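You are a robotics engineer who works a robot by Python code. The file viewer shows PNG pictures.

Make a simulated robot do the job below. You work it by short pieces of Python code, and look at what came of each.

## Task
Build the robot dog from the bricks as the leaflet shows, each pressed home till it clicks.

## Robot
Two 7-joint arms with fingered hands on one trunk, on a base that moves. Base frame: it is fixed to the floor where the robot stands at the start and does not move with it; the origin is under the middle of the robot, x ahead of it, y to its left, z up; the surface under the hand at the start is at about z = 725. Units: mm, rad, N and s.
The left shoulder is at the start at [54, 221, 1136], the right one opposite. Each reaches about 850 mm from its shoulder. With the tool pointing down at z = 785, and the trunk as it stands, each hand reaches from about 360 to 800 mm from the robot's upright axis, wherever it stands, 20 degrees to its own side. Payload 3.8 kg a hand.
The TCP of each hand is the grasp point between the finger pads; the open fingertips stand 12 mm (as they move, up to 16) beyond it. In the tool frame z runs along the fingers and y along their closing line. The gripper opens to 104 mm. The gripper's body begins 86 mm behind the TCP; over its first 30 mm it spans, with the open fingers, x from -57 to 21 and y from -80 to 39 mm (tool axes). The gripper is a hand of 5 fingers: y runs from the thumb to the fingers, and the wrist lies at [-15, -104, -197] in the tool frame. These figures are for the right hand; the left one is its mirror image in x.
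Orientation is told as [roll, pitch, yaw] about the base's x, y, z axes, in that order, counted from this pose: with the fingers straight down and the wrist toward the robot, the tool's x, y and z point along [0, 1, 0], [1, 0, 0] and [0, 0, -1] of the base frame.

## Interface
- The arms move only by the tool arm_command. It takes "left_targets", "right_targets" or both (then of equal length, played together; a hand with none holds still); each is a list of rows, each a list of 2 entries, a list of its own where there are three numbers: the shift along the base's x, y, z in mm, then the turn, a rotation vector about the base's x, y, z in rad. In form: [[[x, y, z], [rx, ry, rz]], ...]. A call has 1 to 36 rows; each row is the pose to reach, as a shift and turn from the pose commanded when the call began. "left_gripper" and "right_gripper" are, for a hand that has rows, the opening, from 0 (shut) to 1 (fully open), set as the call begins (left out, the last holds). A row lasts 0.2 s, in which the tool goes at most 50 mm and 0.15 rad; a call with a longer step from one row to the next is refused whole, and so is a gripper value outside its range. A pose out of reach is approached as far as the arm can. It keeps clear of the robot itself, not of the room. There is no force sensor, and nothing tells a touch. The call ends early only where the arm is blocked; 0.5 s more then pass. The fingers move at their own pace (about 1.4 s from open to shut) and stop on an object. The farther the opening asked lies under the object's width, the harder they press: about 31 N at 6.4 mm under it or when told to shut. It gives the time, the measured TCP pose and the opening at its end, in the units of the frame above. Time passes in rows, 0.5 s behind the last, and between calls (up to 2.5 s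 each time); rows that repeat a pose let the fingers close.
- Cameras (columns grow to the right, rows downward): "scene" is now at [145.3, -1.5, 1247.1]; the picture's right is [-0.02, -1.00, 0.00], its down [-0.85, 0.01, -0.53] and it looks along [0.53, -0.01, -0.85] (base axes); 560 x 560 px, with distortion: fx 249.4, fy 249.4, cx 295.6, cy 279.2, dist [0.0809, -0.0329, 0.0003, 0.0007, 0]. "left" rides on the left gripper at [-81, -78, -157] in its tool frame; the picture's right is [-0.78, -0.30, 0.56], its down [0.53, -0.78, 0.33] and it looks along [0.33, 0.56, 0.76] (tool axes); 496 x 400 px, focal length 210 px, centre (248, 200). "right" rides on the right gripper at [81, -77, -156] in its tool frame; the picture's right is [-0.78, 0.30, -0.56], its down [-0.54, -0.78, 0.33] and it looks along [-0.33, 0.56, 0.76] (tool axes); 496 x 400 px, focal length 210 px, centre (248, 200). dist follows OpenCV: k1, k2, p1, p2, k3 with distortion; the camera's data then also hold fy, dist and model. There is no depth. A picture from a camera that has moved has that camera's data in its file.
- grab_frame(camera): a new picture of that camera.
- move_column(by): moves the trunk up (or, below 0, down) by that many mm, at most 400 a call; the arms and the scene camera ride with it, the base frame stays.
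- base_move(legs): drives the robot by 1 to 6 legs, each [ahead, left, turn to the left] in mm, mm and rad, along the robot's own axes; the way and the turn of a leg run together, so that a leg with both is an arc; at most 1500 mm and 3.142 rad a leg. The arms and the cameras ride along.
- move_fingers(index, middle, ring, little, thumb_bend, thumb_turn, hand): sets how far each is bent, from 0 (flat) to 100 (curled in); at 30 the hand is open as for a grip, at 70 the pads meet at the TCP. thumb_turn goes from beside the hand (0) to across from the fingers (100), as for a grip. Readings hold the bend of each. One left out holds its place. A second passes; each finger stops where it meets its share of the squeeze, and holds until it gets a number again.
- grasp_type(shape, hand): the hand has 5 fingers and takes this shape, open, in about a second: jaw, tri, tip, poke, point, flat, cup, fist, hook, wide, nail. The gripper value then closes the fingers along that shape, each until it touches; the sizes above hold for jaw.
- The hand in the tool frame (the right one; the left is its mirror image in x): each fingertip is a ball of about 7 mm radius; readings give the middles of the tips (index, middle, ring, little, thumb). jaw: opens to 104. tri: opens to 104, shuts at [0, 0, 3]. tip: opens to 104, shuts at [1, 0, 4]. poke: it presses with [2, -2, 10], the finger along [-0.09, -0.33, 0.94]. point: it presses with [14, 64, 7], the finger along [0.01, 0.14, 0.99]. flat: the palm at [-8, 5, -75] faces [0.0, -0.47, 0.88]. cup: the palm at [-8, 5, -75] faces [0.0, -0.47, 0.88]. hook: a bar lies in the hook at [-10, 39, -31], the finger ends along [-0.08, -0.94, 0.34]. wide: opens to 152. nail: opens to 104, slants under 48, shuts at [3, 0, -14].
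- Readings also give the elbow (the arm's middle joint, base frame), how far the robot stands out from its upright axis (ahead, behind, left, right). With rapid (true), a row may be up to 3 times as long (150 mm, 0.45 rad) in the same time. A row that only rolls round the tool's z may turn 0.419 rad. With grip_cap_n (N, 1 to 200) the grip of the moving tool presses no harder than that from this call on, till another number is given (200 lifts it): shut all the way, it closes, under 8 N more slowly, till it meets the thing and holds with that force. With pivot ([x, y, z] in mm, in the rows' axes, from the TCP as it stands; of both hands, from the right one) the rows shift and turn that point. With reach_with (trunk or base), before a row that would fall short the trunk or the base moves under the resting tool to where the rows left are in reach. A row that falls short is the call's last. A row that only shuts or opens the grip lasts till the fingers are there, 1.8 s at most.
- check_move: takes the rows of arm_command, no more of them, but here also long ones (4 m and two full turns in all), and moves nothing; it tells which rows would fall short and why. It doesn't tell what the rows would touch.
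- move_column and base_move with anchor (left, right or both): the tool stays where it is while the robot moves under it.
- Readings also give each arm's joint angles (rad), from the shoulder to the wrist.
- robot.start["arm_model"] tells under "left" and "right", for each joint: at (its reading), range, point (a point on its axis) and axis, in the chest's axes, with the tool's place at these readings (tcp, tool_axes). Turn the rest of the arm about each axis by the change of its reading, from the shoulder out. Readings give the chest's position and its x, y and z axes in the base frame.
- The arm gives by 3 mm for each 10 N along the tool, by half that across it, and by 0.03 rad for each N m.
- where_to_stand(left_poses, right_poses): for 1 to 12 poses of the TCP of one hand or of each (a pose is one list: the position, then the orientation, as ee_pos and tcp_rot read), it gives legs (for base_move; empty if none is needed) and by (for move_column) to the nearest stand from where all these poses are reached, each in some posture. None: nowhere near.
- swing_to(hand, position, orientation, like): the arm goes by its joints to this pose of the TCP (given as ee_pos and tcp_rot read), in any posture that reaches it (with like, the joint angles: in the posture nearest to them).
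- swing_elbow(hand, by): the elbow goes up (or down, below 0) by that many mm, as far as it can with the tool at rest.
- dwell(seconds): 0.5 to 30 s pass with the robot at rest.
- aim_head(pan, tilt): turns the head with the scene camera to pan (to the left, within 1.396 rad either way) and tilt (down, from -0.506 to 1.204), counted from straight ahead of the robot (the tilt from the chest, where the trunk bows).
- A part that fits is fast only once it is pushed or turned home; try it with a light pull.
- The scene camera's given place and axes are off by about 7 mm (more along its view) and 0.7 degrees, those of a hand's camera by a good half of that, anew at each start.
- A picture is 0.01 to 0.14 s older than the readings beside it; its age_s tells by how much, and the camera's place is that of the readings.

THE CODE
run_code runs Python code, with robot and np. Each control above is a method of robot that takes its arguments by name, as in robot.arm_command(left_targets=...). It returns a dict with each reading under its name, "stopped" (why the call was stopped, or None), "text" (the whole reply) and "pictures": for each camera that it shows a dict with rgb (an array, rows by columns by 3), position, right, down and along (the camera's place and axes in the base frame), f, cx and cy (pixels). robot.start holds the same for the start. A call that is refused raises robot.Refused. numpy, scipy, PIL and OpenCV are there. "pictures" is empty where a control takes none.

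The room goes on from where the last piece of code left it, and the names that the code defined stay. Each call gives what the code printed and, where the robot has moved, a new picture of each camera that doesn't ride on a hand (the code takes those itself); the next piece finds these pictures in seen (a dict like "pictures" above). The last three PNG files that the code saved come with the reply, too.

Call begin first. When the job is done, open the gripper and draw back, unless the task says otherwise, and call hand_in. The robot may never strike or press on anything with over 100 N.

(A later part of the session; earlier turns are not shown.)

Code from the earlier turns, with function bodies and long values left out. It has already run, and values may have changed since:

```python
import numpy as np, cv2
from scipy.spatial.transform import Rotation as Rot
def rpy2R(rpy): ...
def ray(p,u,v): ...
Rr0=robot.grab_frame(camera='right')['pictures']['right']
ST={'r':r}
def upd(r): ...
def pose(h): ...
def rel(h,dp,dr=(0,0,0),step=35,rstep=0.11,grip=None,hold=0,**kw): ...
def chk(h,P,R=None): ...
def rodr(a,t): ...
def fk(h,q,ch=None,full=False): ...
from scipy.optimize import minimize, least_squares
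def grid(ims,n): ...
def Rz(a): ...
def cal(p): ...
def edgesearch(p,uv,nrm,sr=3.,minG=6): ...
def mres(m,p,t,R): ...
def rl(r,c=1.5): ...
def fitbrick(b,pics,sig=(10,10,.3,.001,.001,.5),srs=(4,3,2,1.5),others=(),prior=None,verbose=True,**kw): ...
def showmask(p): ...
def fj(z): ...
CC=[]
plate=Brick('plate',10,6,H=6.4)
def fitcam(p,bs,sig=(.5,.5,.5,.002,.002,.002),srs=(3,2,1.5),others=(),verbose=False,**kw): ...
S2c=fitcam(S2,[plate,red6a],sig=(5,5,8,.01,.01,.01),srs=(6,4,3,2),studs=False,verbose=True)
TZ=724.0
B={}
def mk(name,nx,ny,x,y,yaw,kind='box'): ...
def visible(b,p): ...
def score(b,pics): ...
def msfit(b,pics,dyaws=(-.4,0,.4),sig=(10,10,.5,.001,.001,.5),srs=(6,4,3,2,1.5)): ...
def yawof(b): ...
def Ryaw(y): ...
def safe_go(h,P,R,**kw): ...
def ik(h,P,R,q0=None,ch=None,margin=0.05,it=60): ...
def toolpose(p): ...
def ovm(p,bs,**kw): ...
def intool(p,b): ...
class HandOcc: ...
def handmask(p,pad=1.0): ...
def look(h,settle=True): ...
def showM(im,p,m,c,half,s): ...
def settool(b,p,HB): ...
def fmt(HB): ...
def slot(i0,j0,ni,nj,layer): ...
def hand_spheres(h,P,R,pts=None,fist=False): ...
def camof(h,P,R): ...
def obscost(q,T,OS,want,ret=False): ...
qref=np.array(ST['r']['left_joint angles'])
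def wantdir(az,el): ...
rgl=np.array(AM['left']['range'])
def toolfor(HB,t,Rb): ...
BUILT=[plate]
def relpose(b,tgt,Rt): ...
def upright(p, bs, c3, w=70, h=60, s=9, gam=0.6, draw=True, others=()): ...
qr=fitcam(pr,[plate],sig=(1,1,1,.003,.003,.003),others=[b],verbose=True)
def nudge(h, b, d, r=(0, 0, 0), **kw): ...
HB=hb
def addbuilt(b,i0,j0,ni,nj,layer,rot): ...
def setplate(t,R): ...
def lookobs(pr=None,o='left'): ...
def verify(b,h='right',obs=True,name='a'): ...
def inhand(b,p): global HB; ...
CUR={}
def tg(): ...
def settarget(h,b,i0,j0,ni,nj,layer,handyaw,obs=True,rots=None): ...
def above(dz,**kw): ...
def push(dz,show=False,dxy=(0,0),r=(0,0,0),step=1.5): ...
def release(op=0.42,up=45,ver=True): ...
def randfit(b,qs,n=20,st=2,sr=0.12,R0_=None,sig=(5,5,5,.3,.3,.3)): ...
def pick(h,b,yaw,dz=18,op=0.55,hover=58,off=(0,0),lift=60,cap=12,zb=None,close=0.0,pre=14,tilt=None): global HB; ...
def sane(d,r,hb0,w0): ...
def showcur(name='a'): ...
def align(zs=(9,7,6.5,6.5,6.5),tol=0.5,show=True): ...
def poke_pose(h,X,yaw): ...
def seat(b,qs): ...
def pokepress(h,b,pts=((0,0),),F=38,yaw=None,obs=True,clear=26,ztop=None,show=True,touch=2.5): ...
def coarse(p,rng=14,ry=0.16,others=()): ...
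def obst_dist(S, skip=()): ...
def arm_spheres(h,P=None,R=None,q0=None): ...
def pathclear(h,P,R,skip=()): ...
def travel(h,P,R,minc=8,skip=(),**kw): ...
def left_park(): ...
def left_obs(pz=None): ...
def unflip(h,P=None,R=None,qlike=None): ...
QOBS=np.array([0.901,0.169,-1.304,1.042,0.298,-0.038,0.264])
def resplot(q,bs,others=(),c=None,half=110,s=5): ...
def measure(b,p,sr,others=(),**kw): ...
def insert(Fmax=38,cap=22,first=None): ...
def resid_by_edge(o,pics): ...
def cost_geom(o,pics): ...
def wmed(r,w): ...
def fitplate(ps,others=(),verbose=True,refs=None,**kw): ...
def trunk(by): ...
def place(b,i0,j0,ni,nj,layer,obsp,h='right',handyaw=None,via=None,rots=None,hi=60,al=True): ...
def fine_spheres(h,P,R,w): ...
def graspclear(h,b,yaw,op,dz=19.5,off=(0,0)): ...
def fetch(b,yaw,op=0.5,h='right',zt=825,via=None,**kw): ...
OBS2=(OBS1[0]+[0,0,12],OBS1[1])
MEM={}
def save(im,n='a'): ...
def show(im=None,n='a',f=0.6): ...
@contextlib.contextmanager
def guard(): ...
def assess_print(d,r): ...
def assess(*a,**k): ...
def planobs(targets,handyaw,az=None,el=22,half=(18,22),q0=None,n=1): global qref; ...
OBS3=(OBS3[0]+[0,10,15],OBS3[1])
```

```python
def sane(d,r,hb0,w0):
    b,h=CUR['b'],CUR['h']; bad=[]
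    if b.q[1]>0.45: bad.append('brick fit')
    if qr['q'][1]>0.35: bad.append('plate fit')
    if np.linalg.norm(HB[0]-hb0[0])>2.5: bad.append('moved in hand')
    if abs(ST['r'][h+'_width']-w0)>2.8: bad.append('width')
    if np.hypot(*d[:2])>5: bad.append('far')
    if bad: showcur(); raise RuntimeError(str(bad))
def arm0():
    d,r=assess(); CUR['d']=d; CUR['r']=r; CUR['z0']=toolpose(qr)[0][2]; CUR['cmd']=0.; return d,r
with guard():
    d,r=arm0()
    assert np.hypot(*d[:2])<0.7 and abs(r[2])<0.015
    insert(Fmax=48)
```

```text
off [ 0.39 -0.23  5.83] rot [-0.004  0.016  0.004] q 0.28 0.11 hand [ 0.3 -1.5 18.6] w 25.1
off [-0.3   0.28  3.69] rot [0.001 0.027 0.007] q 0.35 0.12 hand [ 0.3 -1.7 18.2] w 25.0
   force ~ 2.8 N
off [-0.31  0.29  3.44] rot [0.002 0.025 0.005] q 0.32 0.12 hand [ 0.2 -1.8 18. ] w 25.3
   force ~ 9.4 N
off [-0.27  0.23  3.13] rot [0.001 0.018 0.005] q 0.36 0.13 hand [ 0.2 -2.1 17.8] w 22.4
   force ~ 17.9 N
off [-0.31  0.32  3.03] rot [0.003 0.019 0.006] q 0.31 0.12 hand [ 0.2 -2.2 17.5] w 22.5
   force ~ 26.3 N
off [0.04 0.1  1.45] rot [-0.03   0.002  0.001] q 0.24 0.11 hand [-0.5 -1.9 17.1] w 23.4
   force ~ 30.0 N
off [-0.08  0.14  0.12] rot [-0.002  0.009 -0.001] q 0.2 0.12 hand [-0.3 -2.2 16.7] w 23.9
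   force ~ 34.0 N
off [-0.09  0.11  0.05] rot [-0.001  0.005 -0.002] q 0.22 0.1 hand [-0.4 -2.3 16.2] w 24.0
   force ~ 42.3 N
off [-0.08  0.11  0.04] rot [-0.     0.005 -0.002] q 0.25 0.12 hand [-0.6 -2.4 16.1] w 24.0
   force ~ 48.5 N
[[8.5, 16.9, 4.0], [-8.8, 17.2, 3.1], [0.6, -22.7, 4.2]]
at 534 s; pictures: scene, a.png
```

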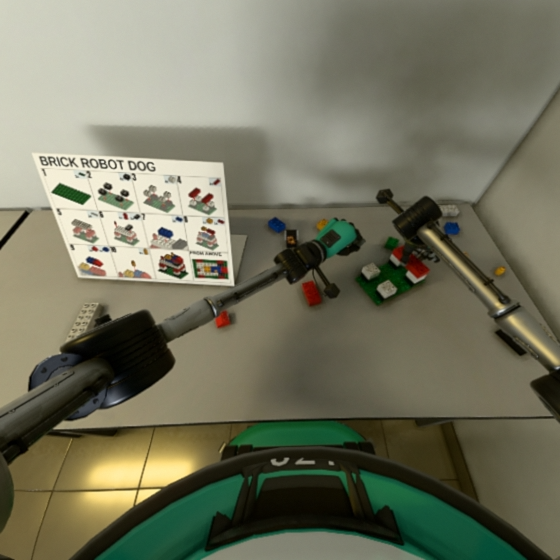

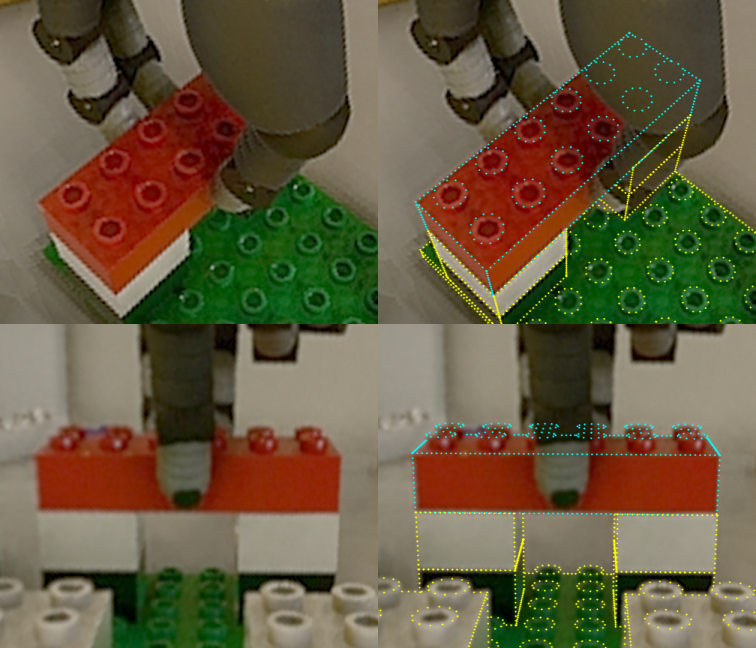

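```python
with guard():
    qs=release()
    travel('right',[480,-330,880],Ryaw(-0.5))
    left_park()
    print(ST['r']['left_joint angles'])
    upd(robot.grasp_type(shape='tri',hand='left'))
    b=B['red6b']
    travel('left',[380,400,850],Ryaw(-0.8),grip=0.5)
    print(ST['r']['left_joint angles'])
    fetch(b,-1.457,h='left',op=0.5,zt=810)
```

```text
plate [ 510.6 -261.5  724.1] -1.1052 [(900, 0.1), (655, 0.22)]
red6a seat off [-0.08  0.19  0.06] [0.002 0.009 0.001] (297, np.float64(0.1804824566408429))
[0.297, 1.833, -0.504, 2.278, 1.021, -0.705, 0.958]
[0.506, 1.761, -0.956, 1.899, 2.265, -0.557, -1.11]
grasp clearance [(36, 'white8a'), (156, 'slope'), (165, 'leaflet')]
hover fit [318.9 394.4 723.9] 0.115 (161, np.float64(0.18278694104396875))
before ('t', [0.12, -0.42, 19.44], 'rpy', [0.001, -0.005, 1.573])
closed 23.1 [[-9.6, 17.4, 5.0], [9.0, 17.6, 4.3], [-0.5, -24.7, 3.1]]
held ('t', [0.73, -1.94, 19.74], 'rpy', [-0.006, -0.025, 1.534]) (131, np.float64(0.20325763734302882)) 23.1
at 561 s; pictures: scene, a.png
```

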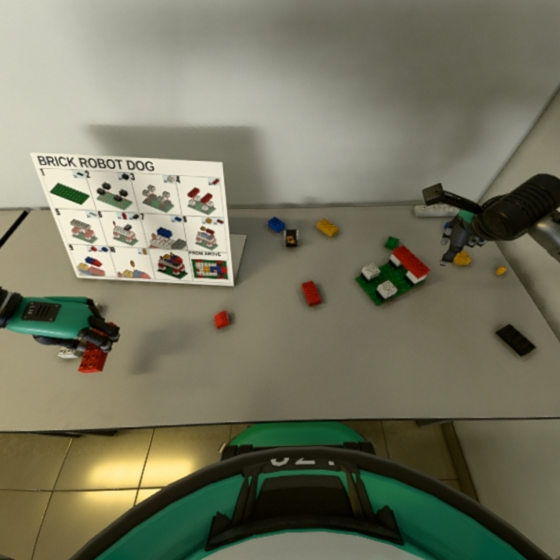

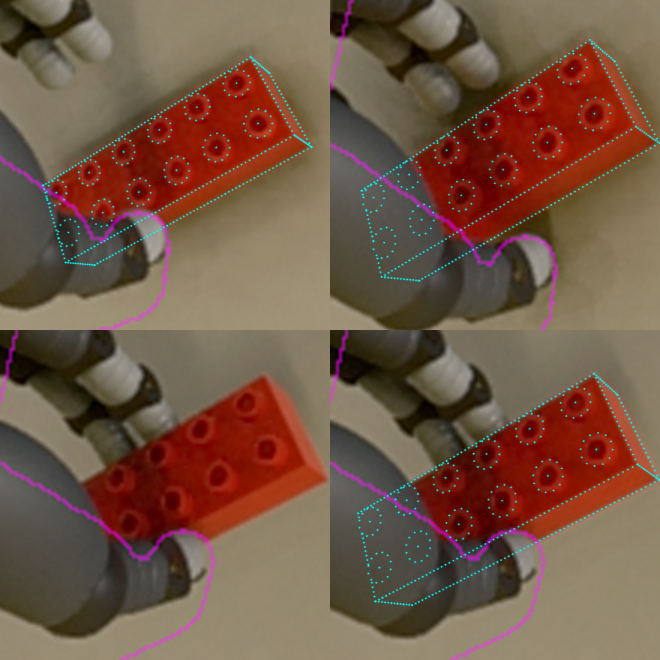

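```python
def putdown(h,b,xy,handyaw,op=0.5,zt=815,vias=()):
    global HB
    Rb=Rz(np.arctan2(*(Ryaw(handyaw)@HB[1])[1::-1,0])); P,R=toolfor(HB,np.r_[xy,TZ],Rb)
    Pc,Rc=pose(h)
    if Pc[2]<zt-5: travel(h,[Pc[0],Pc[1],zt],Rc,skip=[b.name],minc=-5)
    for v,y in vias: travel(h,np.r_[v,zt],Ryaw(y),skip=[b.name])
    travel(h,[P[0],P[1],zt],R,skip=[b.name]); safe_go(h,P+[0,0,12],R,step=15,quiet=True)
    p=look(h); settool(b,p,HB); inhand(b,p)
    P,R=toolfor(HB,np.r_[xy,TZ],Rb); Pc,Rc=toolpose(p)
    rel(h,P-Pc+[0,0,-1.0],Rot.from_matrix(R@Rc.T).as_rotvec(),step=3)
    rel(h,[0,0,0],grip=op,hold=3); rel(h,[0,0,20],step=7); rel(h,[0,0,25],step=15)
    b.t=np.r_[xy,TZ]; b.R=Rb; p=look(h); fitbrick(b,[p],sig=(4,4,.2,.001,.001,.1 if b.kind!='round' else .001),srs=(4,3,2,1.5)); save(ovm(p,[b],half=70,s=5))
with guard():
    putdown('left',b,(360,-50),-0.5,vias=[((400,200),-0.9)])
    travel('left',[400,50,870],Ryaw(-0.4)); upd(robot.grasp_type(shape='fist',hand='left'))
    travel('left',[420,340,900],Ryaw(0))
    print(ST['r']['left_joint angles'])
```

```text
held ('t', [-0.01, -3.11, 19.77], 'rpy', [0.015, 0.011, 1.542]) (114, np.float64(0.16947704210926723)) 23.3
red6b [360.21 -50.72 723.96] [0.    0.    1.031] sd [0.18 0.13 0.2 ] [0.001 0.001 0.005] n,med 132 0.19
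[0.316, 1.745, -0.597, 2.258, 0.88, -0.707, 0.997]
at 578 s; pictures: scene, a.png
```

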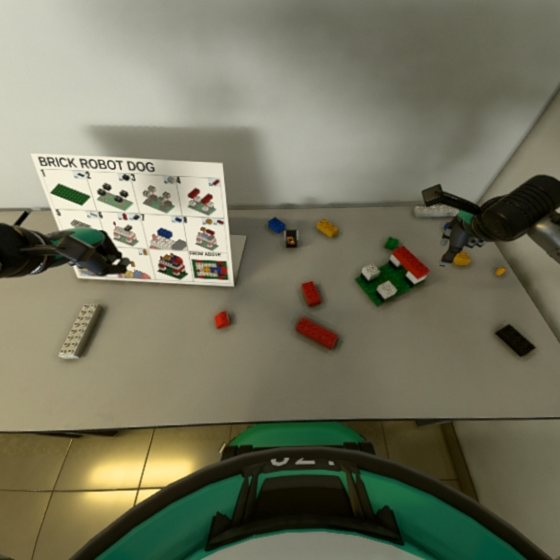

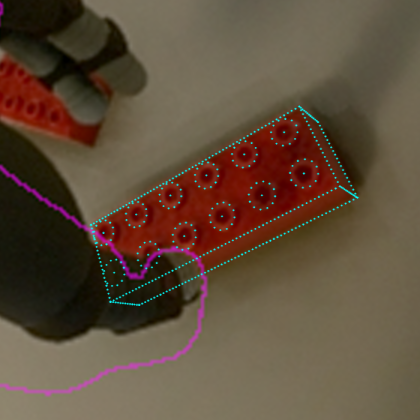

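```python
with guard():
    travel('right',[430,-200,850],Ryaw(-0.5))
    fetch(b,-0.5,op=0.5,zt=830)
    place(b,1,0,2,6,2,OBS3,handyaw=yawof(plate))
    print(ST['r']['right_joint angles'],ST['r']['left_joint angles'])
```

```text
grasp clearance [(29, 'red4'), (125, 'plate'), (136, 'whiteA')]
hover fit [360.1 -50.5 724. ] 1.027 (166, np.float64(0.13849107682005057))
before ('t', [-0.55, -0.38, 20.07], 'rpy', [0.002, 0.003, 1.569])
closed 26.8 [[8.8, 18.7, 3.5], [-9.2, 18.8, 3.1], [0.0, -22.8, 2.5]]
held ('t', [-0.49, -0.49, 20.0], 'rpy', [-0.009, 0.006, 1.595]) (129, np.float64(0.11709472525345403)) 26.2
seat tool pose [ 489.7 -219.   788.9] [ 0.006  0.009 -1.13 ]
coarse [ 8.26 -2.    1.   -0.01]
plate [ 511.7 -260.7  724.1] -1.1056 [(944, 0.16)]
held ('t', [-0.21, -0.58, 19.81], 'rpy', [-0.012, 0.003, 1.595]) (129, np.float64(0.17778582227595896)) 26.2
ERROR RuntimeError("clearance [(-25, 'other arm'), (32, 'red6b'), (83, 'whiteC')]")
Traceback (most recent call last):
  File "code78", line 5, in <module>
    place(b,1,0,2,6,2,OBS3,handyaw=yawof(plate))
    ~~~~~^^^^^^^^^^^^^^^^^^^^^^^^^^^^^^^^^^^^^^^
  File "code66", line 16, in place
    if obsp is not None and np.linalg.norm(pose('left')[0]-obsp[0])>4: left_obs(obsp)
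                                                                       ~~~~~~~~^^^^^^
  File "code55", line 43, in left_obs
    if np.linalg.norm(P-pz[0])>80: travel('left',pz[0]+[0,0,50],pz[1])
                                   ~~~~~~^^^^^^^^^^^^^^^^^^^^^^^^^^^^^
  File "code55", line 31, in travel
    if w[0][0]<minc: raise RuntimeError(f'clearance {w}')
                     ^^^^^^^^^^^^^^^^^^^^^^^^^^^^^^^^^^^^
RuntimeError: clearance [(-25, 'other arm'), (32, 'red6b'), (83, 'whiteC')]
at 596 s; pictures: scene, a.png
```

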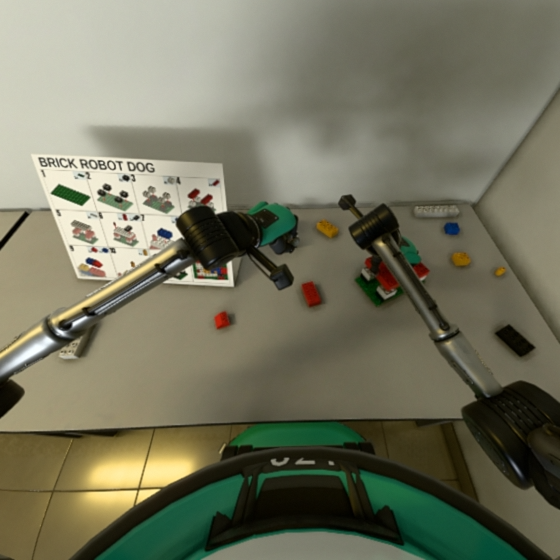

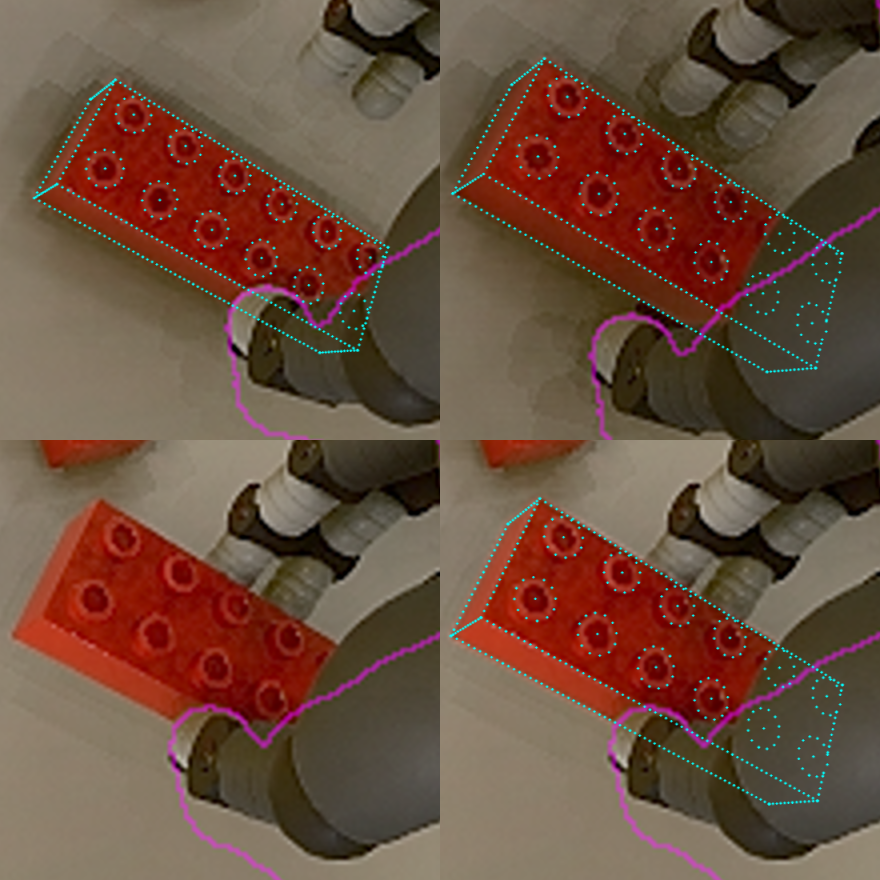

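```python
with guard():
    Po=OBS3[0]+plate.R@[-35,0,0]
    travel('left',Po+plate.R@[-70,0,0]+[0,0,25],OBS3[1])
    travel('left',Po,OBS3[1])
    align()
```

```text
off [ 0.06  1.38 16.97] rot [-0.016  0.015 -0.004] q 0.27 0.13 hand [-0.  -1.  18.7] w 26.7
off [-0.49  1.01  9.28] rot [ 0.002  0.008 -0.003] q 0.32 0.13 hand [ 0.  -1.1 18.8] w 26.7
off [ 0.43 -0.47  6.78] rot [-0.004  0.001 -0.003] q 0.23 0.1 hand [ 0.  -1.1 18.7] w 26.7
off [-0.68  0.23  6.37] rot [-0.002  0.008  0.008] q 0.36 0.12 hand [ 0.1 -1.5 18.7] w 26.7
off [ 0.57 -0.16  6.97] rot [-0.007  0.001 -0.006] q 0.21 0.12 hand [ 0.  -1.3 18.5] w 26.7
off [-0.17  0.79  6.47] rot [ 0.005  0.001 -0.001] q 0.3 0.12 hand [-0.  -1.1 19. ] w 26.7
at 605 s; pictures: scene, a.png
```

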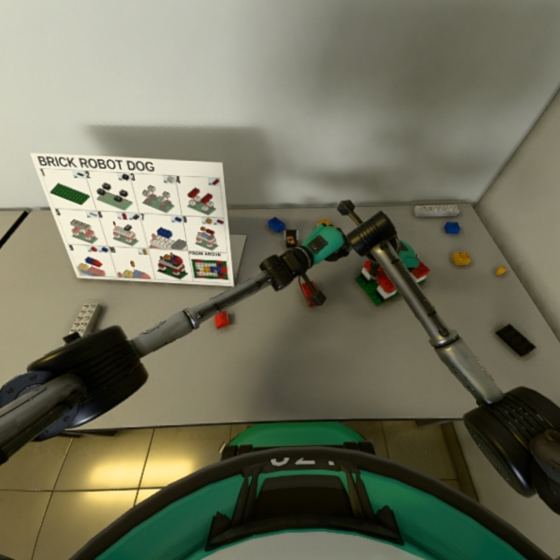

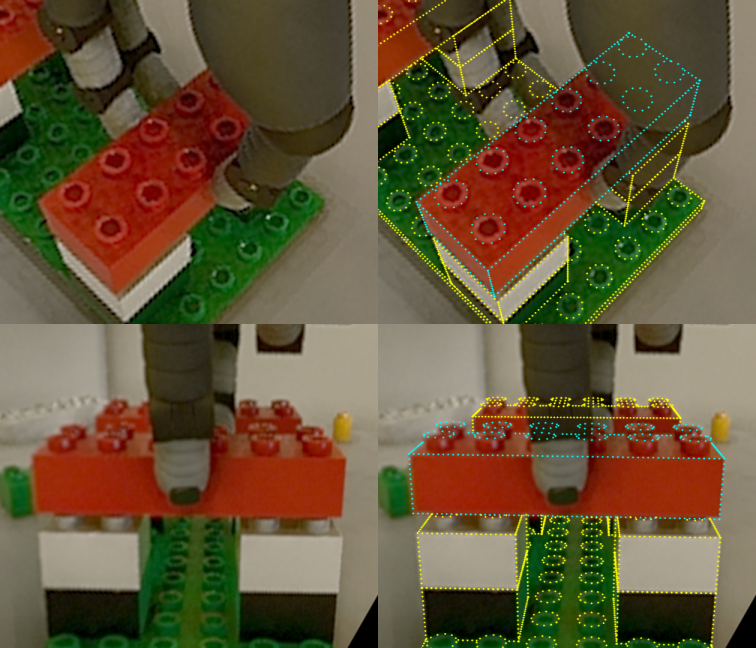

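```python
def insert(Fmax=38,cap=22,first=None,zent=3.9):
    h=CUR['h']
    d,r=push(CUR['d'][2]-2.7 if first is None else first,dxy=-0.5*CUR['d'][:2])
    d,r=push(2.5)
    if d[2]>zent or np.hypot(*d[:2])>1.5: showcur(); raise RuntimeError('not entered')
    if cap: rel(h,[0,0,0],grip=0.0,grip_cap_n=cap,hold=2)
    for k in range(12):
        d,r=push(min(3,max(1,(Fmax+1)*.3-CUR['defl'])))
        if np.hypot(*d[:2])>2 or abs(r[:2]).max()>0.1: showcur(); raise RuntimeError('skewed')
        if CUR['defl']/.3>Fmax-2: break
    showcur('b')
with guard():
    insert(Fmax=48); qs=release(up=35)
    for o in BUILT[1:]: print(o.name,seat(o,qs))
```

```text
off [-0.29  0.35  3.98] rot [0.007 0.009 0.008] q 0.36 0.12 hand [ 0.2 -1.5 18.3] w 26.9
   force ~ 1.9 N
off [-0.25  0.32  3.62] rot [0.004 0.009 0.005] q 0.29 0.11 hand [-0.1 -1.7 17.9] w 27.2
   force ~ 7.6 N
off [-0.17  0.32  3.42] rot [0.005 0.011 0.006] q 0.29 0.12 hand [-0.7 -1.5 17.8] w 25.0
   force ~ 16.7 N
off [-0.27  0.31  3.23] rot [0.004 0.008 0.004] q 0.28 0.12 hand [-0.9 -1.5 17.4] w 25.1
   force ~ 24.6 N
off [-0.24  0.36  3.08] rot [0.003 0.008 0.004] q 0.29 0.13 hand [-1.1 -1.6 17. ] w 24.7
   force ~ 33.1 N
off [0.01 0.27 0.43] rot [ 0.003 -0.003 -0.001] q 0.21 0.11 hand [-1.2 -1.3 16.9] w 24.6
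   force ~ 33.9 N
off [0.01 0.3  0.43] rot [ 0.002 -0.005  0.   ] q 0.21 0.12 hand [-1.1 -1.5 16.3] w 24.8
   force ~ 41.9 N
off [0.04 0.28 0.42] rot [ 0.005 -0.004  0.002] q 0.21 0.12 hand [-1.  -1.4 16. ] w 24.9
   force ~ 47.7 N
plate [ 511.1 -262.1  724.1] -1.1048 [(804, 0.13), (421, 0.22)]
red6b seat off [0.2  0.24 0.29] [ 0.004 -0.006 -0.   ] (285, np.float64(0.20656642202117553))
blackA (array([ 0.15, -0.24, -0.71]), array([-0.004,  0.007, -0.016]))
blackB (array([ 0.17,  0.85, -0.94]), array([-0.032,  0.007, -0.007]))
blackC (array([ 0.11, -0.32,  0.03]), array([-0.014, -0.004, -0.018]))
blackD (array([ 0.02, -0.26,  0.34]), array([-0.006, -0.012, -0.028]))
whiteD (array([-0.19,  0.19,  0.2 ]), array([ 0.004,  0.004, -0.012]))
whiteB (array([ 0.29,  1.3 , -1.33]), array([-0.006, -0.003, -0.019]))
whiteC (array([-0.04,  0.04, -0.08]), array([ 0.002,  0.014, -0.004]))
whiteA (array([-0.32, -0.37,  0.01]), array([-0.005,  0.017, -0.02 ]))
red6a (array([ 0.17, -0.04, -0.23]), array([-0.003, -0.   , -0.003]))
red6b (array([0.2 , 0.24, 0.29]), array([ 0.004, -0.006, -0.   ]))
at 620 s; pictures: scene, a.png
```

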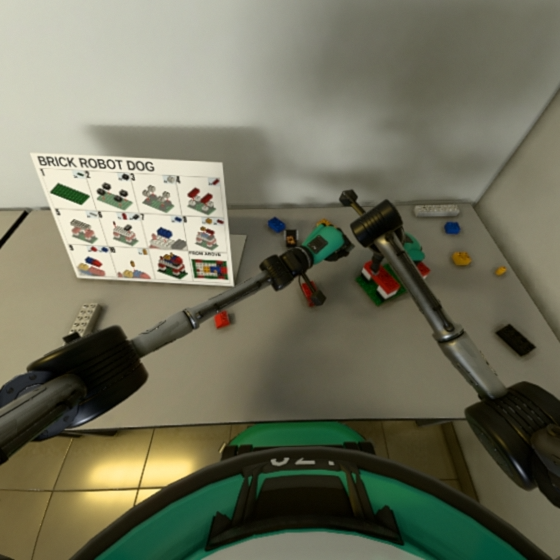

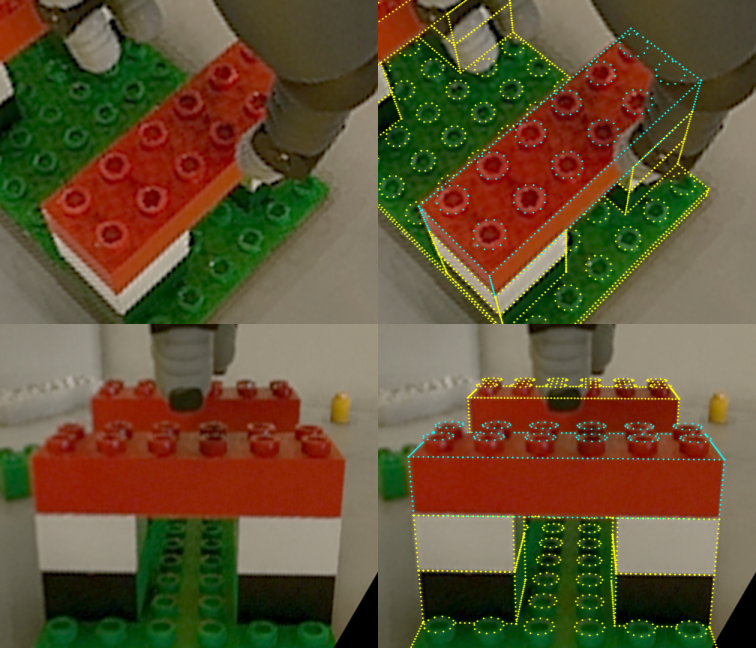

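```python
# wall corner: a vertical line seen in several stored views
def linepts(p,a,b,n=25):
    a=np.array(a,float);b=np.array(b,float); uv=a+np.linspace(0,1,n)[:,None]*(b-a); t=(b-a)/np.linalg.norm(b-a); nr=np.tile([-t[1],t[0]],(n,1))
    d,w=edgesearch(p,uv,nr,4,minG=0); return uv+d[:,None]*nr
A_=[];b_=[]
for p,a,c in ((CC[3],(345,135),(480,82)),(CC[4],(325,88),(415,8)),(CC[0],(400,208),(490,186)),(CC[13],(205,58),(165,6)),(CC[15],(327,12),(324,1))):
    uv=linepts(p,a,c); D=ray(p,uv[:,0],uv[:,1]); az=np.median(np.arctan2(D[:,1],D[:,0])); print(p['position'].round(),round(az,4),np.std(np.arctan2(D[:,1],D[:,0])).round(4))
    n=np.array([-np.sin(az),np.cos(az)]); A_.append(n); b_.append(n@p['position'][:2])
X=np.linalg.lstsq(np.array(A_),np.array(b_),rcond=None)[0]; print('corner',X,np.array(A_)@X-b_)
for e in ([0,0,0],[0,-0.15,0],[0,-0.3,0]):
    print(e,robot.where_to_stand(right_poses=[[775.6,-469.8,743.]+e,[775.6,-469.8,800.]+e])['text'])
```

```text
[ 417. -197.  964.] -0.8517 0.0265
[ 389. -187.  956.] -0.788 0.0002
[ 385. -263.  995.] -0.693 0.0002
[ 465. -164.  959.] -0.9028 0.0004
[ 390. -164.  976.] -0.8156 0.0003
corner [ 809.57912041 -616.03378635] [18.94854797 -4.42089457 -0.19277624 -9.52645993 -4.83536647]
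[0, 0, 0] legs: [[0.0, -225.0, 0.0], [0.0, 0.0, 0.262]]
by: -200.0
[0, -0.15, 0] legs: [[0.0, -150.0, 0.0], [0.0, 0.0, 0.262]]
by: -200.0
[0, -0.3, 0] legs: [[0.0, -75.0, 0.0], [0.0, 0.0, 0.262]]
by: -200.0
at 620 s; pictures: scene
```

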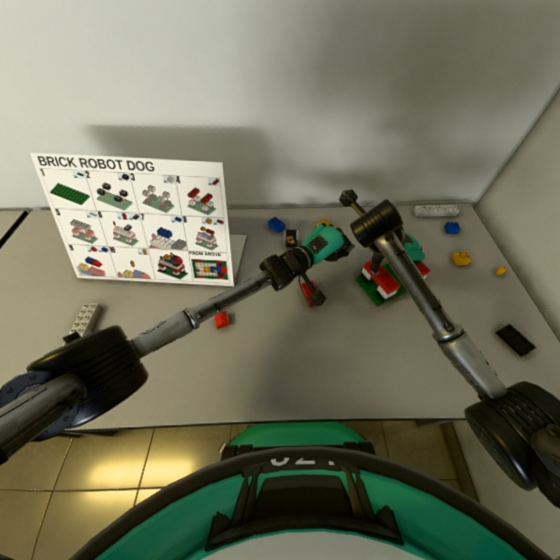

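```python
A_=A_[1:];b_=b_[1:]
for p,a,c in ((S2c,(499,170),(556,113)),(cal({**Rr0,'cam':'right'}),(366,187),(490,141))):
    uv=linepts(p,a,c); D=ray(p,uv[:,0],uv[:,1]); az=np.median(np.arctan2(D[:,1],D[:,0])); print(p['position'].round(),round(az,4),np.std(np.arctan2(D[:,1],D[:,0])).round(4))
    n=np.array([-np.sin(az),np.cos(az)]); A_.append(n); b_.append(n@p['position'][:2])
for k in (4,6):
    X=np.linalg.lstsq(np.array(A_[:k]),np.array(b_[:k]),rcond=None)[0]; print('corner',X,np.array(A_)@X-b_)
def chestmodel(z,bx=0,by=0,hd=0):
    x=np.interp(z,[900,1108.7,1141.6,1203.5,1400],[90,25.6,14.6,-4,-30]); pt=np.interp(z,[900,1108.7,1141.6,1203.5,1400],[.45,.194,.154,.089,0])
    C=Rz(hd)@rodr(np.array([0,1.,0]),pt); return np.array([bx,by,0])+Rz(hd)@[x,0,z],C
for z in(1060,1000,950):
  for by,hd in((0,0),(0,.25),(-80,.25)):
    print(z,by,hd,[ (round(ik('right',np.array([775.6,-469.8,743]),rpy2R([r_,pt,0]),q0=[1,.3,-.5,.8,.5,-.8,0],ch=chestmodel(z,0,by,hd),margin=.15)[1],3)) for r_,pt in((0,0),(0,-.15),(0,-.3),(-.3,-.15))])
```

```text
[ 157.   -6. 1246.] -0.7499 0.0103
[ 363. -191. 1215.] -0.7578 0.0002
corner [ 843.65137183 -644.27917611] [-0.18500926 -0.15434222 -0.27517314  0.61225205  1.24049013  0.73035873]
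corner [ 845.17109646 -646.2616929 ] [-0.50575006 -0.70859919 -0.31020758  0.35986284  0.82551549  0.33483488]
1060 0 0 [np.float64(0.238), np.float64(0.053), np.float64(0.0), np.float64(0.0)]
1060 0 0.25 [np.float64(0.001), np.float64(0.0), np.float64(0.0), np.float64(0.0)]
1060 -80 0.25 [np.float64(0.0), np.float64(0.0), np.float64(0.0), np.float64(0.0)]
1000 0 0 [np.float64(0.049), np.float64(0.0), np.float64(0.0), np.float64(0.001)]
1000 0 0.25 [np.float64(0.0), np.float64(0.0), np.float64(0.0), np.float64(0.0)]
1000 -80 0.25 [np.float64(0.0), np.float64(0.0), np.float64(0.0), np.float64(0.0)]
950 0 0 [np.float64(0.0), np.float64(0.0), np.float64(0.0), np.float64(0.0)]
950 0 0.25 [np.float64(0.0), np.float64(0.0), np.float64(0.0), np.float64(0.0)]
950 -80 0.25 [np.float64(0.0), np.float64(0.0), np.float64(0.0), np.float64(0.0)]
at 620 s; pictures: none, as the robot has not moved
```

```python
WALLX=842; WALLY=-643
with guard():
    travel('left',pose('left')[0]+plate.R@[-70,0,0]+[0,0,30],pose('left')[1])
    left_park()
    travel('left',[430,480,1090],Ryaw(-0.1))
    travel('right',[500,-230,880],Ryaw(-1.0))
    travel('right',[640,-400,880],rpy2R([0,-0.12,0]),grip=0.45)
    for k in range(3):
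        r=upd(robot.move_column(by=-65,anchor='right'))
        print(r['chest position'],r['chest axes'][0],'R',r['right_ee_pos'],r['right_elbow'],'L',r['left_ee_pos'],r['left_tcp_rot'],r['left_elbow'],r['stands out'])
        if min(r['right_elbow'][2],r['left_elbow'][2])<880: break
    p=look('right'); save(cv2.resize(p['rgb'],None,fx=2.4,fy=2.4,interpolation=cv2.INTER_CUBIC)*1.2)
```

```text
[20.8, 0.1, 1123.6] [0.9848, 0.0, -0.1738] R [641.7, -398.2, 881.7] [202.7, -417.3, 953.4] L [429.1, 481.4, 1026.3] [0.002, 0.0, -0.1] [-0.3, 497.4, 1201.2] [704.0, 316.0, 557.0, 484.0]
[48.4, 1.3, 1053.6] [0.9635, 0.0, -0.2677] R [641.8, -398.7, 881.4] [229.5, -430.4, 897.1] L [428.5, 481.9, 962.8] [0.004, -0.001, -0.1] [1.4, 486.4, 1131.3] [704.0, 316.0, 548.0, 501.0]
[80.0, 0.2, 976.5] [0.9253, 0.0, -0.3792] R [640.9, -399.4, 880.0] [269.9, -441.5, 843.9] L [430.8, 480.6, 895.3] [0.004, -0.001, -0.1] [0.1, 474.0, 1051.0] [703.0, 316.0, 546.0, 512.0]
at 637 s; pictures: scene, a.png
```

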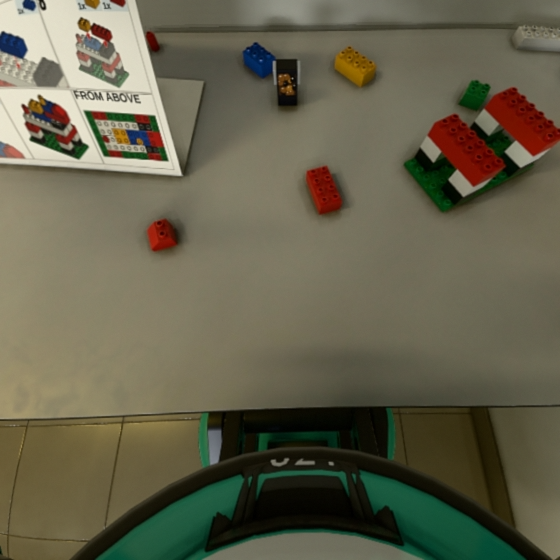

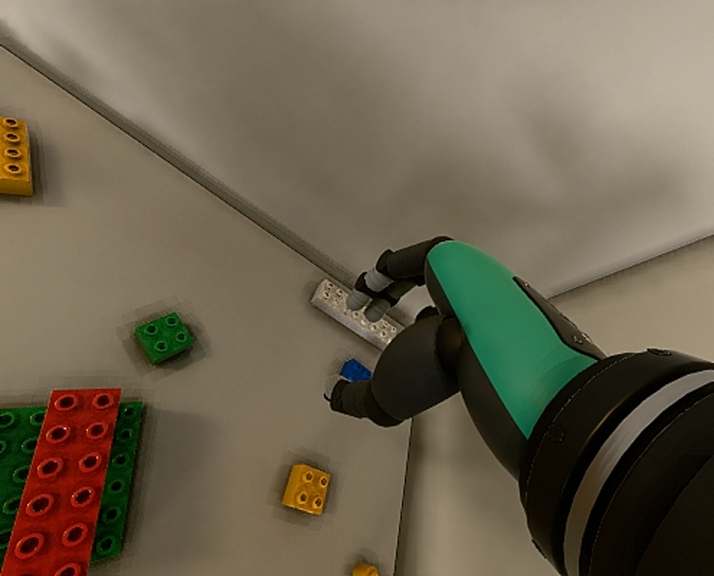

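```python
with guard():
    r=upd(robot.swing_elbow(hand='right',by=90)); print(r['right_elbow'],r['stands out'])
    b=B['white8b']
    Rg=rpy2R([0,-0.09,0])
    travel('right',[740,-460,830],Rg)
    print(ST['r']['right_elbow'],ST['r']['right_joint angles'])
    p=look('right'); msfit(b,[p],dyaws=(0,),sig=(5,5,.2,.001,.001,.2)); save(ovm(p,[b],half=80,s=6))
    P=np.r_[b.t[:2],TZ+17.5]
    print(chk('right',P,Rg)); print(obst_dist(fine_spheres('right',P,Rg,0.44*104),[b.name])[:3])
```

```text
[224.9, -489.8, 931.9] [703.0, 316.0, 546.0, 562.0]
[306.5, -440.9, 916.6] [1.607, 0.916, -0.735, 1.072, 1.115, -1.192, -0.028]
white8b 1 [ 775.2 -470.1  724. ] 1.553 score 175 217 0.13
every row is in reach
right fingertips at the last pose, as now bent (base frame): [[805.0, -462.0, 741.0], [806.0, -479.0, 742.0], [763.0, -496.0, 797.0], [760.0, -507.0, 804.0], [744.0, -471.0, 737.0]]
[(np.float64(10.976518977581371), 'blue2'), (np.float64(12.804958286118108), 'backwall'), (np.float64(99.85073455795919), 'rightwall')]
at 640 s; pictures: scene, a.png
```

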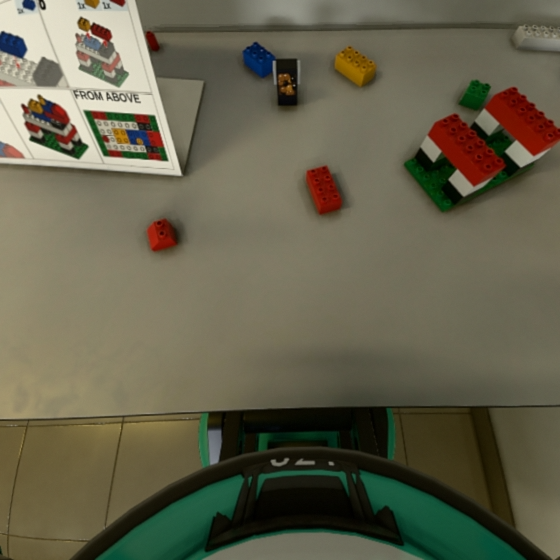

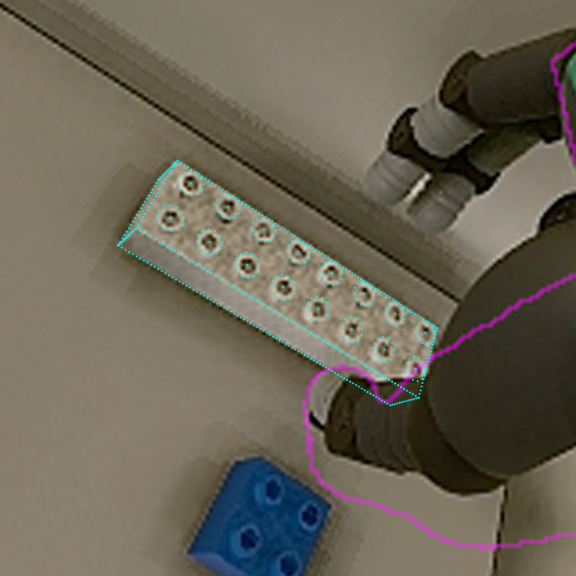

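```python
with guard():
    pick('right',b,0.0,dz=17.5,op=0.44,tilt=[-0.09,0,0],lift=50)
    travel('right',[720,-450,850],pose('right')[1],skip=[b.name])
    travel('right',[650,-400,880],pose('right')[1],skip=[b.name])
    for k in range(2):
        r=upd(robot.move_column(by=90,anchor='right'))
        print(r['chest position'],'R',r['right_ee_pos'],r['right_elbow'],r['right_width'],'L',r['left_ee_pos'],r['stands out'])
    p=look('right'); settool(b,p,HB); inhand(b,p)
```

```text
hover fit [ 776.6 -472.   724. ] 1.553 (181, np.float64(0.19424442744614284))
right at [776.0, -473.5, 752.5] [0.004, -0.087, -0.021] err [0.6 1.5 3. ] [-0.004 -0.003  0.003] w 46.5
before ('t', [0.2, -1.9, 18.29], 'rpy', [0.094, -0.004, 1.565])
closed 28.7 [[7.7, 21.0, 4.1], [-8.8, 20.3, 4.2], [0.1, -20.9, 3.7]]
held ('t', [0.24, -0.13, 18.36], 'rpy', [0.098, -0.025, 1.569]) (158, np.float64(0.186076869765967)) 28.4
[37.5, -1.3, 1080.2] R [650.2, -399.1, 877.5] [207.0, -477.2, 1011.7] 28.6 L [429.3, 480.6, 985.2] [706.0, 316.0, 556.0, 545.0]
[2.6, 0.8, 1175.8] R [650.1, -399.5, 877.6] [202.5, -448.9, 1080.1] 28.7 L [430.7, 481.1, 1074.4] [707.0, 316.0, 565.0, 519.0]
held ('t', [0.39, -0.16, 18.32], 'rpy', [0.09, -0.024, 1.565]) (156, np.float64(0.19241936747157662)) 28.7
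at 657 s; pictures: scene, a.png
```

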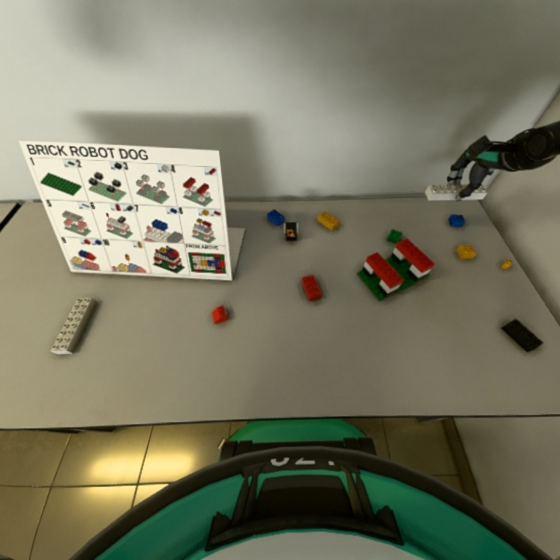

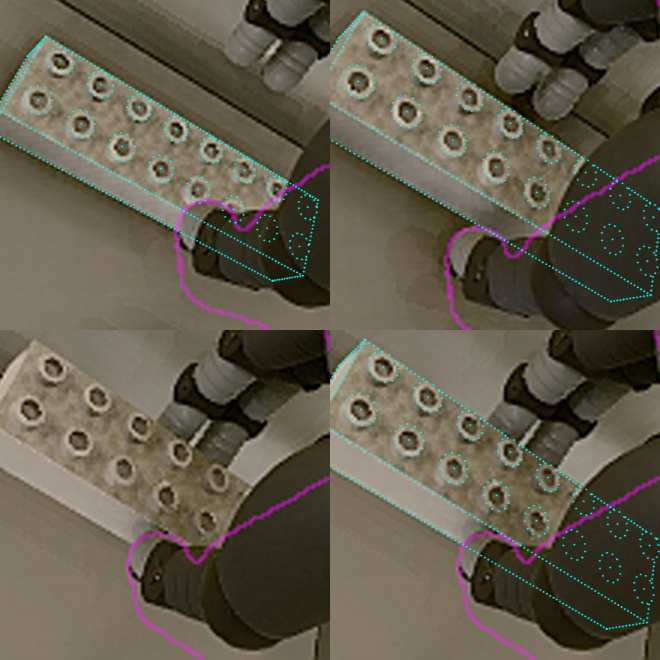

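```python
def left_obs(pz):
    P,R=pose('left')
    pre=pz[0]+plate.R@[-75,0,0]+[0,0,25]
    if P[1]>100: 
        if P[2]>1000: travel('left',[420,340,950],Ryaw(0))
        travel('left',[480,40,920],rpy2R([0.15,-0.3,-0.7]))
    if np.linalg.norm(P-pz[0])>60: travel('left',pre,pz[1])
    travel('left',*pz)
def left_park():
    P,R=pose('left')
    if P[1]<30:
        travel('left',P+plate.R@[-75,0,0]+[0,0,30],R,minc=0)
        travel('left',[480,40,920],rpy2R([0.15,-0.3,-0.7]))
    travel('left',[420,340,930],Ryaw(0))
OBS4=planobs([slot(1,1,8,2,3)],yawof(plate)+np.pi/2,az=105,el=18,half=(66,20),n=3)
with guard():
    place(b,1,1,8,2,3,OBS4)
show(f=.9)
```

```text
{'P': [604.0, -185.0, 795.0], 'rpy': [0.5, -0.33, -1.29], 'dist': 177.0, 'az': 113.0, 'el': 22.0, 'cl': 30.0, 'tb': 69.0, 'sd': 9.0, 'uv': [318.0, 73.0], 'q': [1.16, 0.02, -1.53, 0.99, 0.5, -0.28, 0.14]}
seat tool pose [ 495.5 -269.9  806.4] [-0.025 -0.09   0.472]
coarse [ 9.36  0.   -2.   -0.  ]
plate [ 510.5 -263.   724.1] -1.103 [(1029, 0.11)]
held ('t', [0.24, -0.09, 18.2], 'rpy', [0.086, -0.019, 1.565]) (152, np.float64(0.14688252937386498)) 28.7
off [ 2.73 -2.61 16.93] rot [ 0.018 -0.026  0.008] q 0.23 0.09 hand [-0.3 -0.6 17. ] w 29.1
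off [-0.58  0.24  8.84] rot [ 0.005 -0.012 -0.003] q 0.26 0.13 hand [-0.1 -0.7 16.9] w 29.1
off [-0.1   0.07  7.23] rot [0.003 0.011 0.001] q 0.24 0.12 hand [ 0.2 -0.6 17.2] w 28.8
off [-0.5   0.63  6.95] rot [0.    0.002 0.001] q 0.25 0.11 hand [ 0.2 -0.5 17.2] w 28.8
off [ 0.26 -0.42  5.9 ] rot [-0.001  0.004  0.001] q 0.31 0.14 hand [ 0.3 -0.6 17.1] w 28.8
at 672 s; pictures: scene, a.png
```

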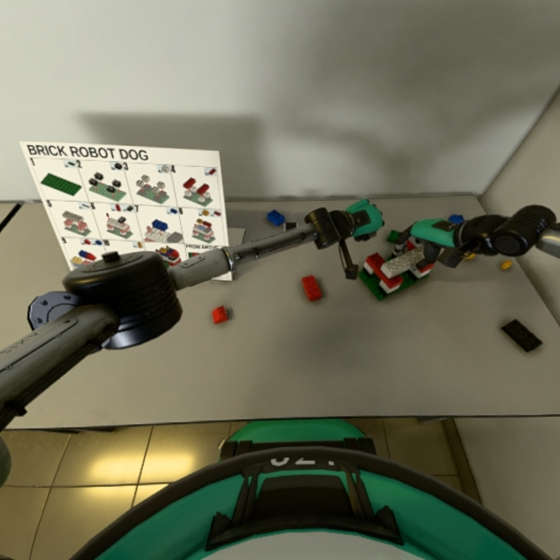

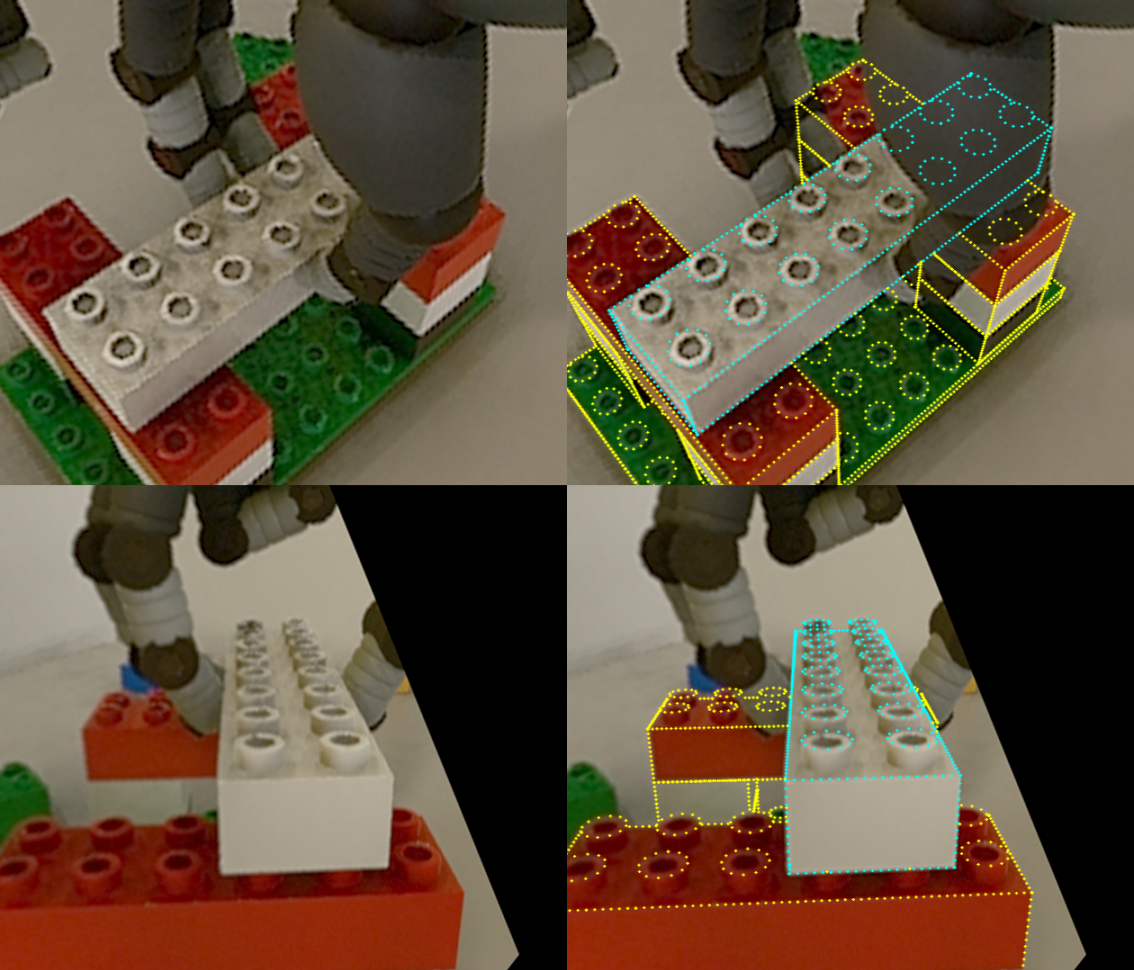

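```python
with guard():
    insert(Fmax=50); qs=release(up=40)
```

```text
off [-0.4   0.03  3.56] rot [ 0.001  0.008 -0.   ] q 0.28 0.13 hand [ 0.3 -0.5 17. ] w 28.8
   force ~ 2.6 N
off [-0.38 -0.01  3.46] rot [-0.001  0.007 -0.001] q 0.31 0.13 hand [ 0.5 -0.6 16.6] w 28.8
   force ~ 9.4 N
off [-0.42  0.02  3.12] rot [ 0.003  0.009 -0.001] q 0.3 0.11 hand [-0.1 -0.9 16.6] w 25.1
   force ~ 18.0 N
off [-0.41  0.04  3.09] rot [ 0.001  0.007 -0.   ] q 0.26 0.13 hand [-0.1 -1.1 16.2] w 25.1
   force ~ 26.6 N
off [-0.52  0.    2.83] rot [ 0.006  0.01  -0.002] q 0.28 0.13 hand [ 0. -1. 16.] w 25.0
   force ~ 35.1 N
off [-0.23  0.07  1.51] rot [0.008 0.029 0.001] q 0.26 0.13 hand [ 0.  -1.1 15.5] w 25.3
   force ~ 39.3 N
off [-0.39 -0.04  0.1 ] rot [ 0.004  0.006 -0.001] q 0.31 0.13 hand [-0.2 -1.1 15.3] w 25.3
   force ~ 43.9 N
off [-0.33  0.04  0.01] rot [0.004 0.006 0.   ] q 0.27 0.13 hand [-0.2 -1.  15.1] w 25.4
   force ~ 50.0 N
plate [ 511.7 -262.8  724.1] -1.1026 [(1008, 0.1), (592, 0.26)]
white8b seat off [-0.4  -0.03  0.23] [ 0.002  0.004 -0.001] (344, np.float64(0.22888517970128236))
at 688 s; pictures: scene, a.png
```

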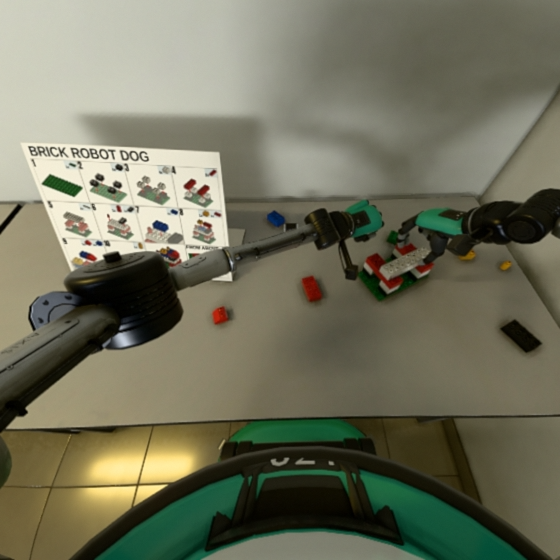

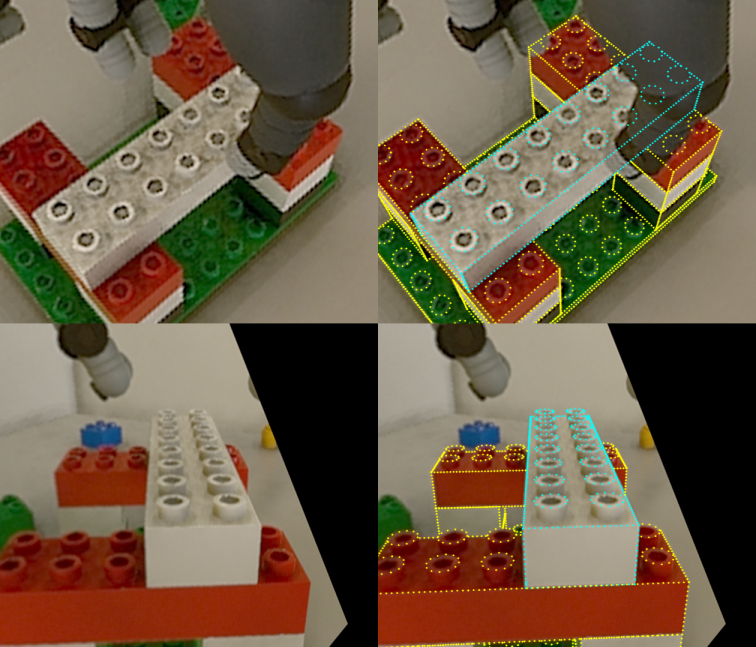

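```python
with guard():
    travel('right',[515,-330,870],Ryaw(0.47))
    travel('left',pose('left')[0]+plate.R@[-60,0,0]+[0,0,60],pose('left')[1])
    r=upd(robot.grasp_type(shape='wide',hand='right'))
    ims=[]
    for g in (1.0,0.84,0.75):
        r=rel('right',[0,0,0],grip=g,hold=3); print(g,r['right_width'],r['right_fingertips'],r['right_bend'])
        pl=lookobs(); ims.append(upright(pl,[b],pose('right')[0]+[0,0,30],w=220,h=150,s=3,draw=False))
    pr=look('right'); ims.append(cv2.resize(pr['rgb'][100:370,80:476],(660,450)))
    save(grid(ims,2))
show(f=.9)
```

```text
left at [574.2, -130.3, 855.3] [0.499, -0.341, -1.288] err [ 2.9 -2.1 -0.2] [ 0.004  0.005 -0.001] w 0.0
1.0 151.6 [[6.0, 81.7, -13.8], [-10.5, 82.3, -13.0], [-26.7, 83.9, -16.8], [-46.6, 78.0, -38.0], [0.5, -83.1, -16.2]] [14.0, 16.0, 13.0, 0.0, 0.0, 100.0]
0.84 128.4 [[6.5, 70.0, -3.5], [-11.1, 71.0, -4.0], [-27.2, 71.5, -7.8], [-42.8, 66.8, -26.6], [0.2, -70.8, -4.9]] [24.0, 23.0, 22.0, 16.0, 0.0, 100.0]
0.75 115.3 [[5.6, 64.2, -0.6], [-10.2, 64.1, 0.5], [-26.7, 63.9, -2.3], [-43.4, 59.0, -20.9], [0.1, -63.7, -1.0]] [28.0, 27.0, 27.0, 27.0, 18.0, 97.0]
at 696 s; pictures: scene, a.png
```

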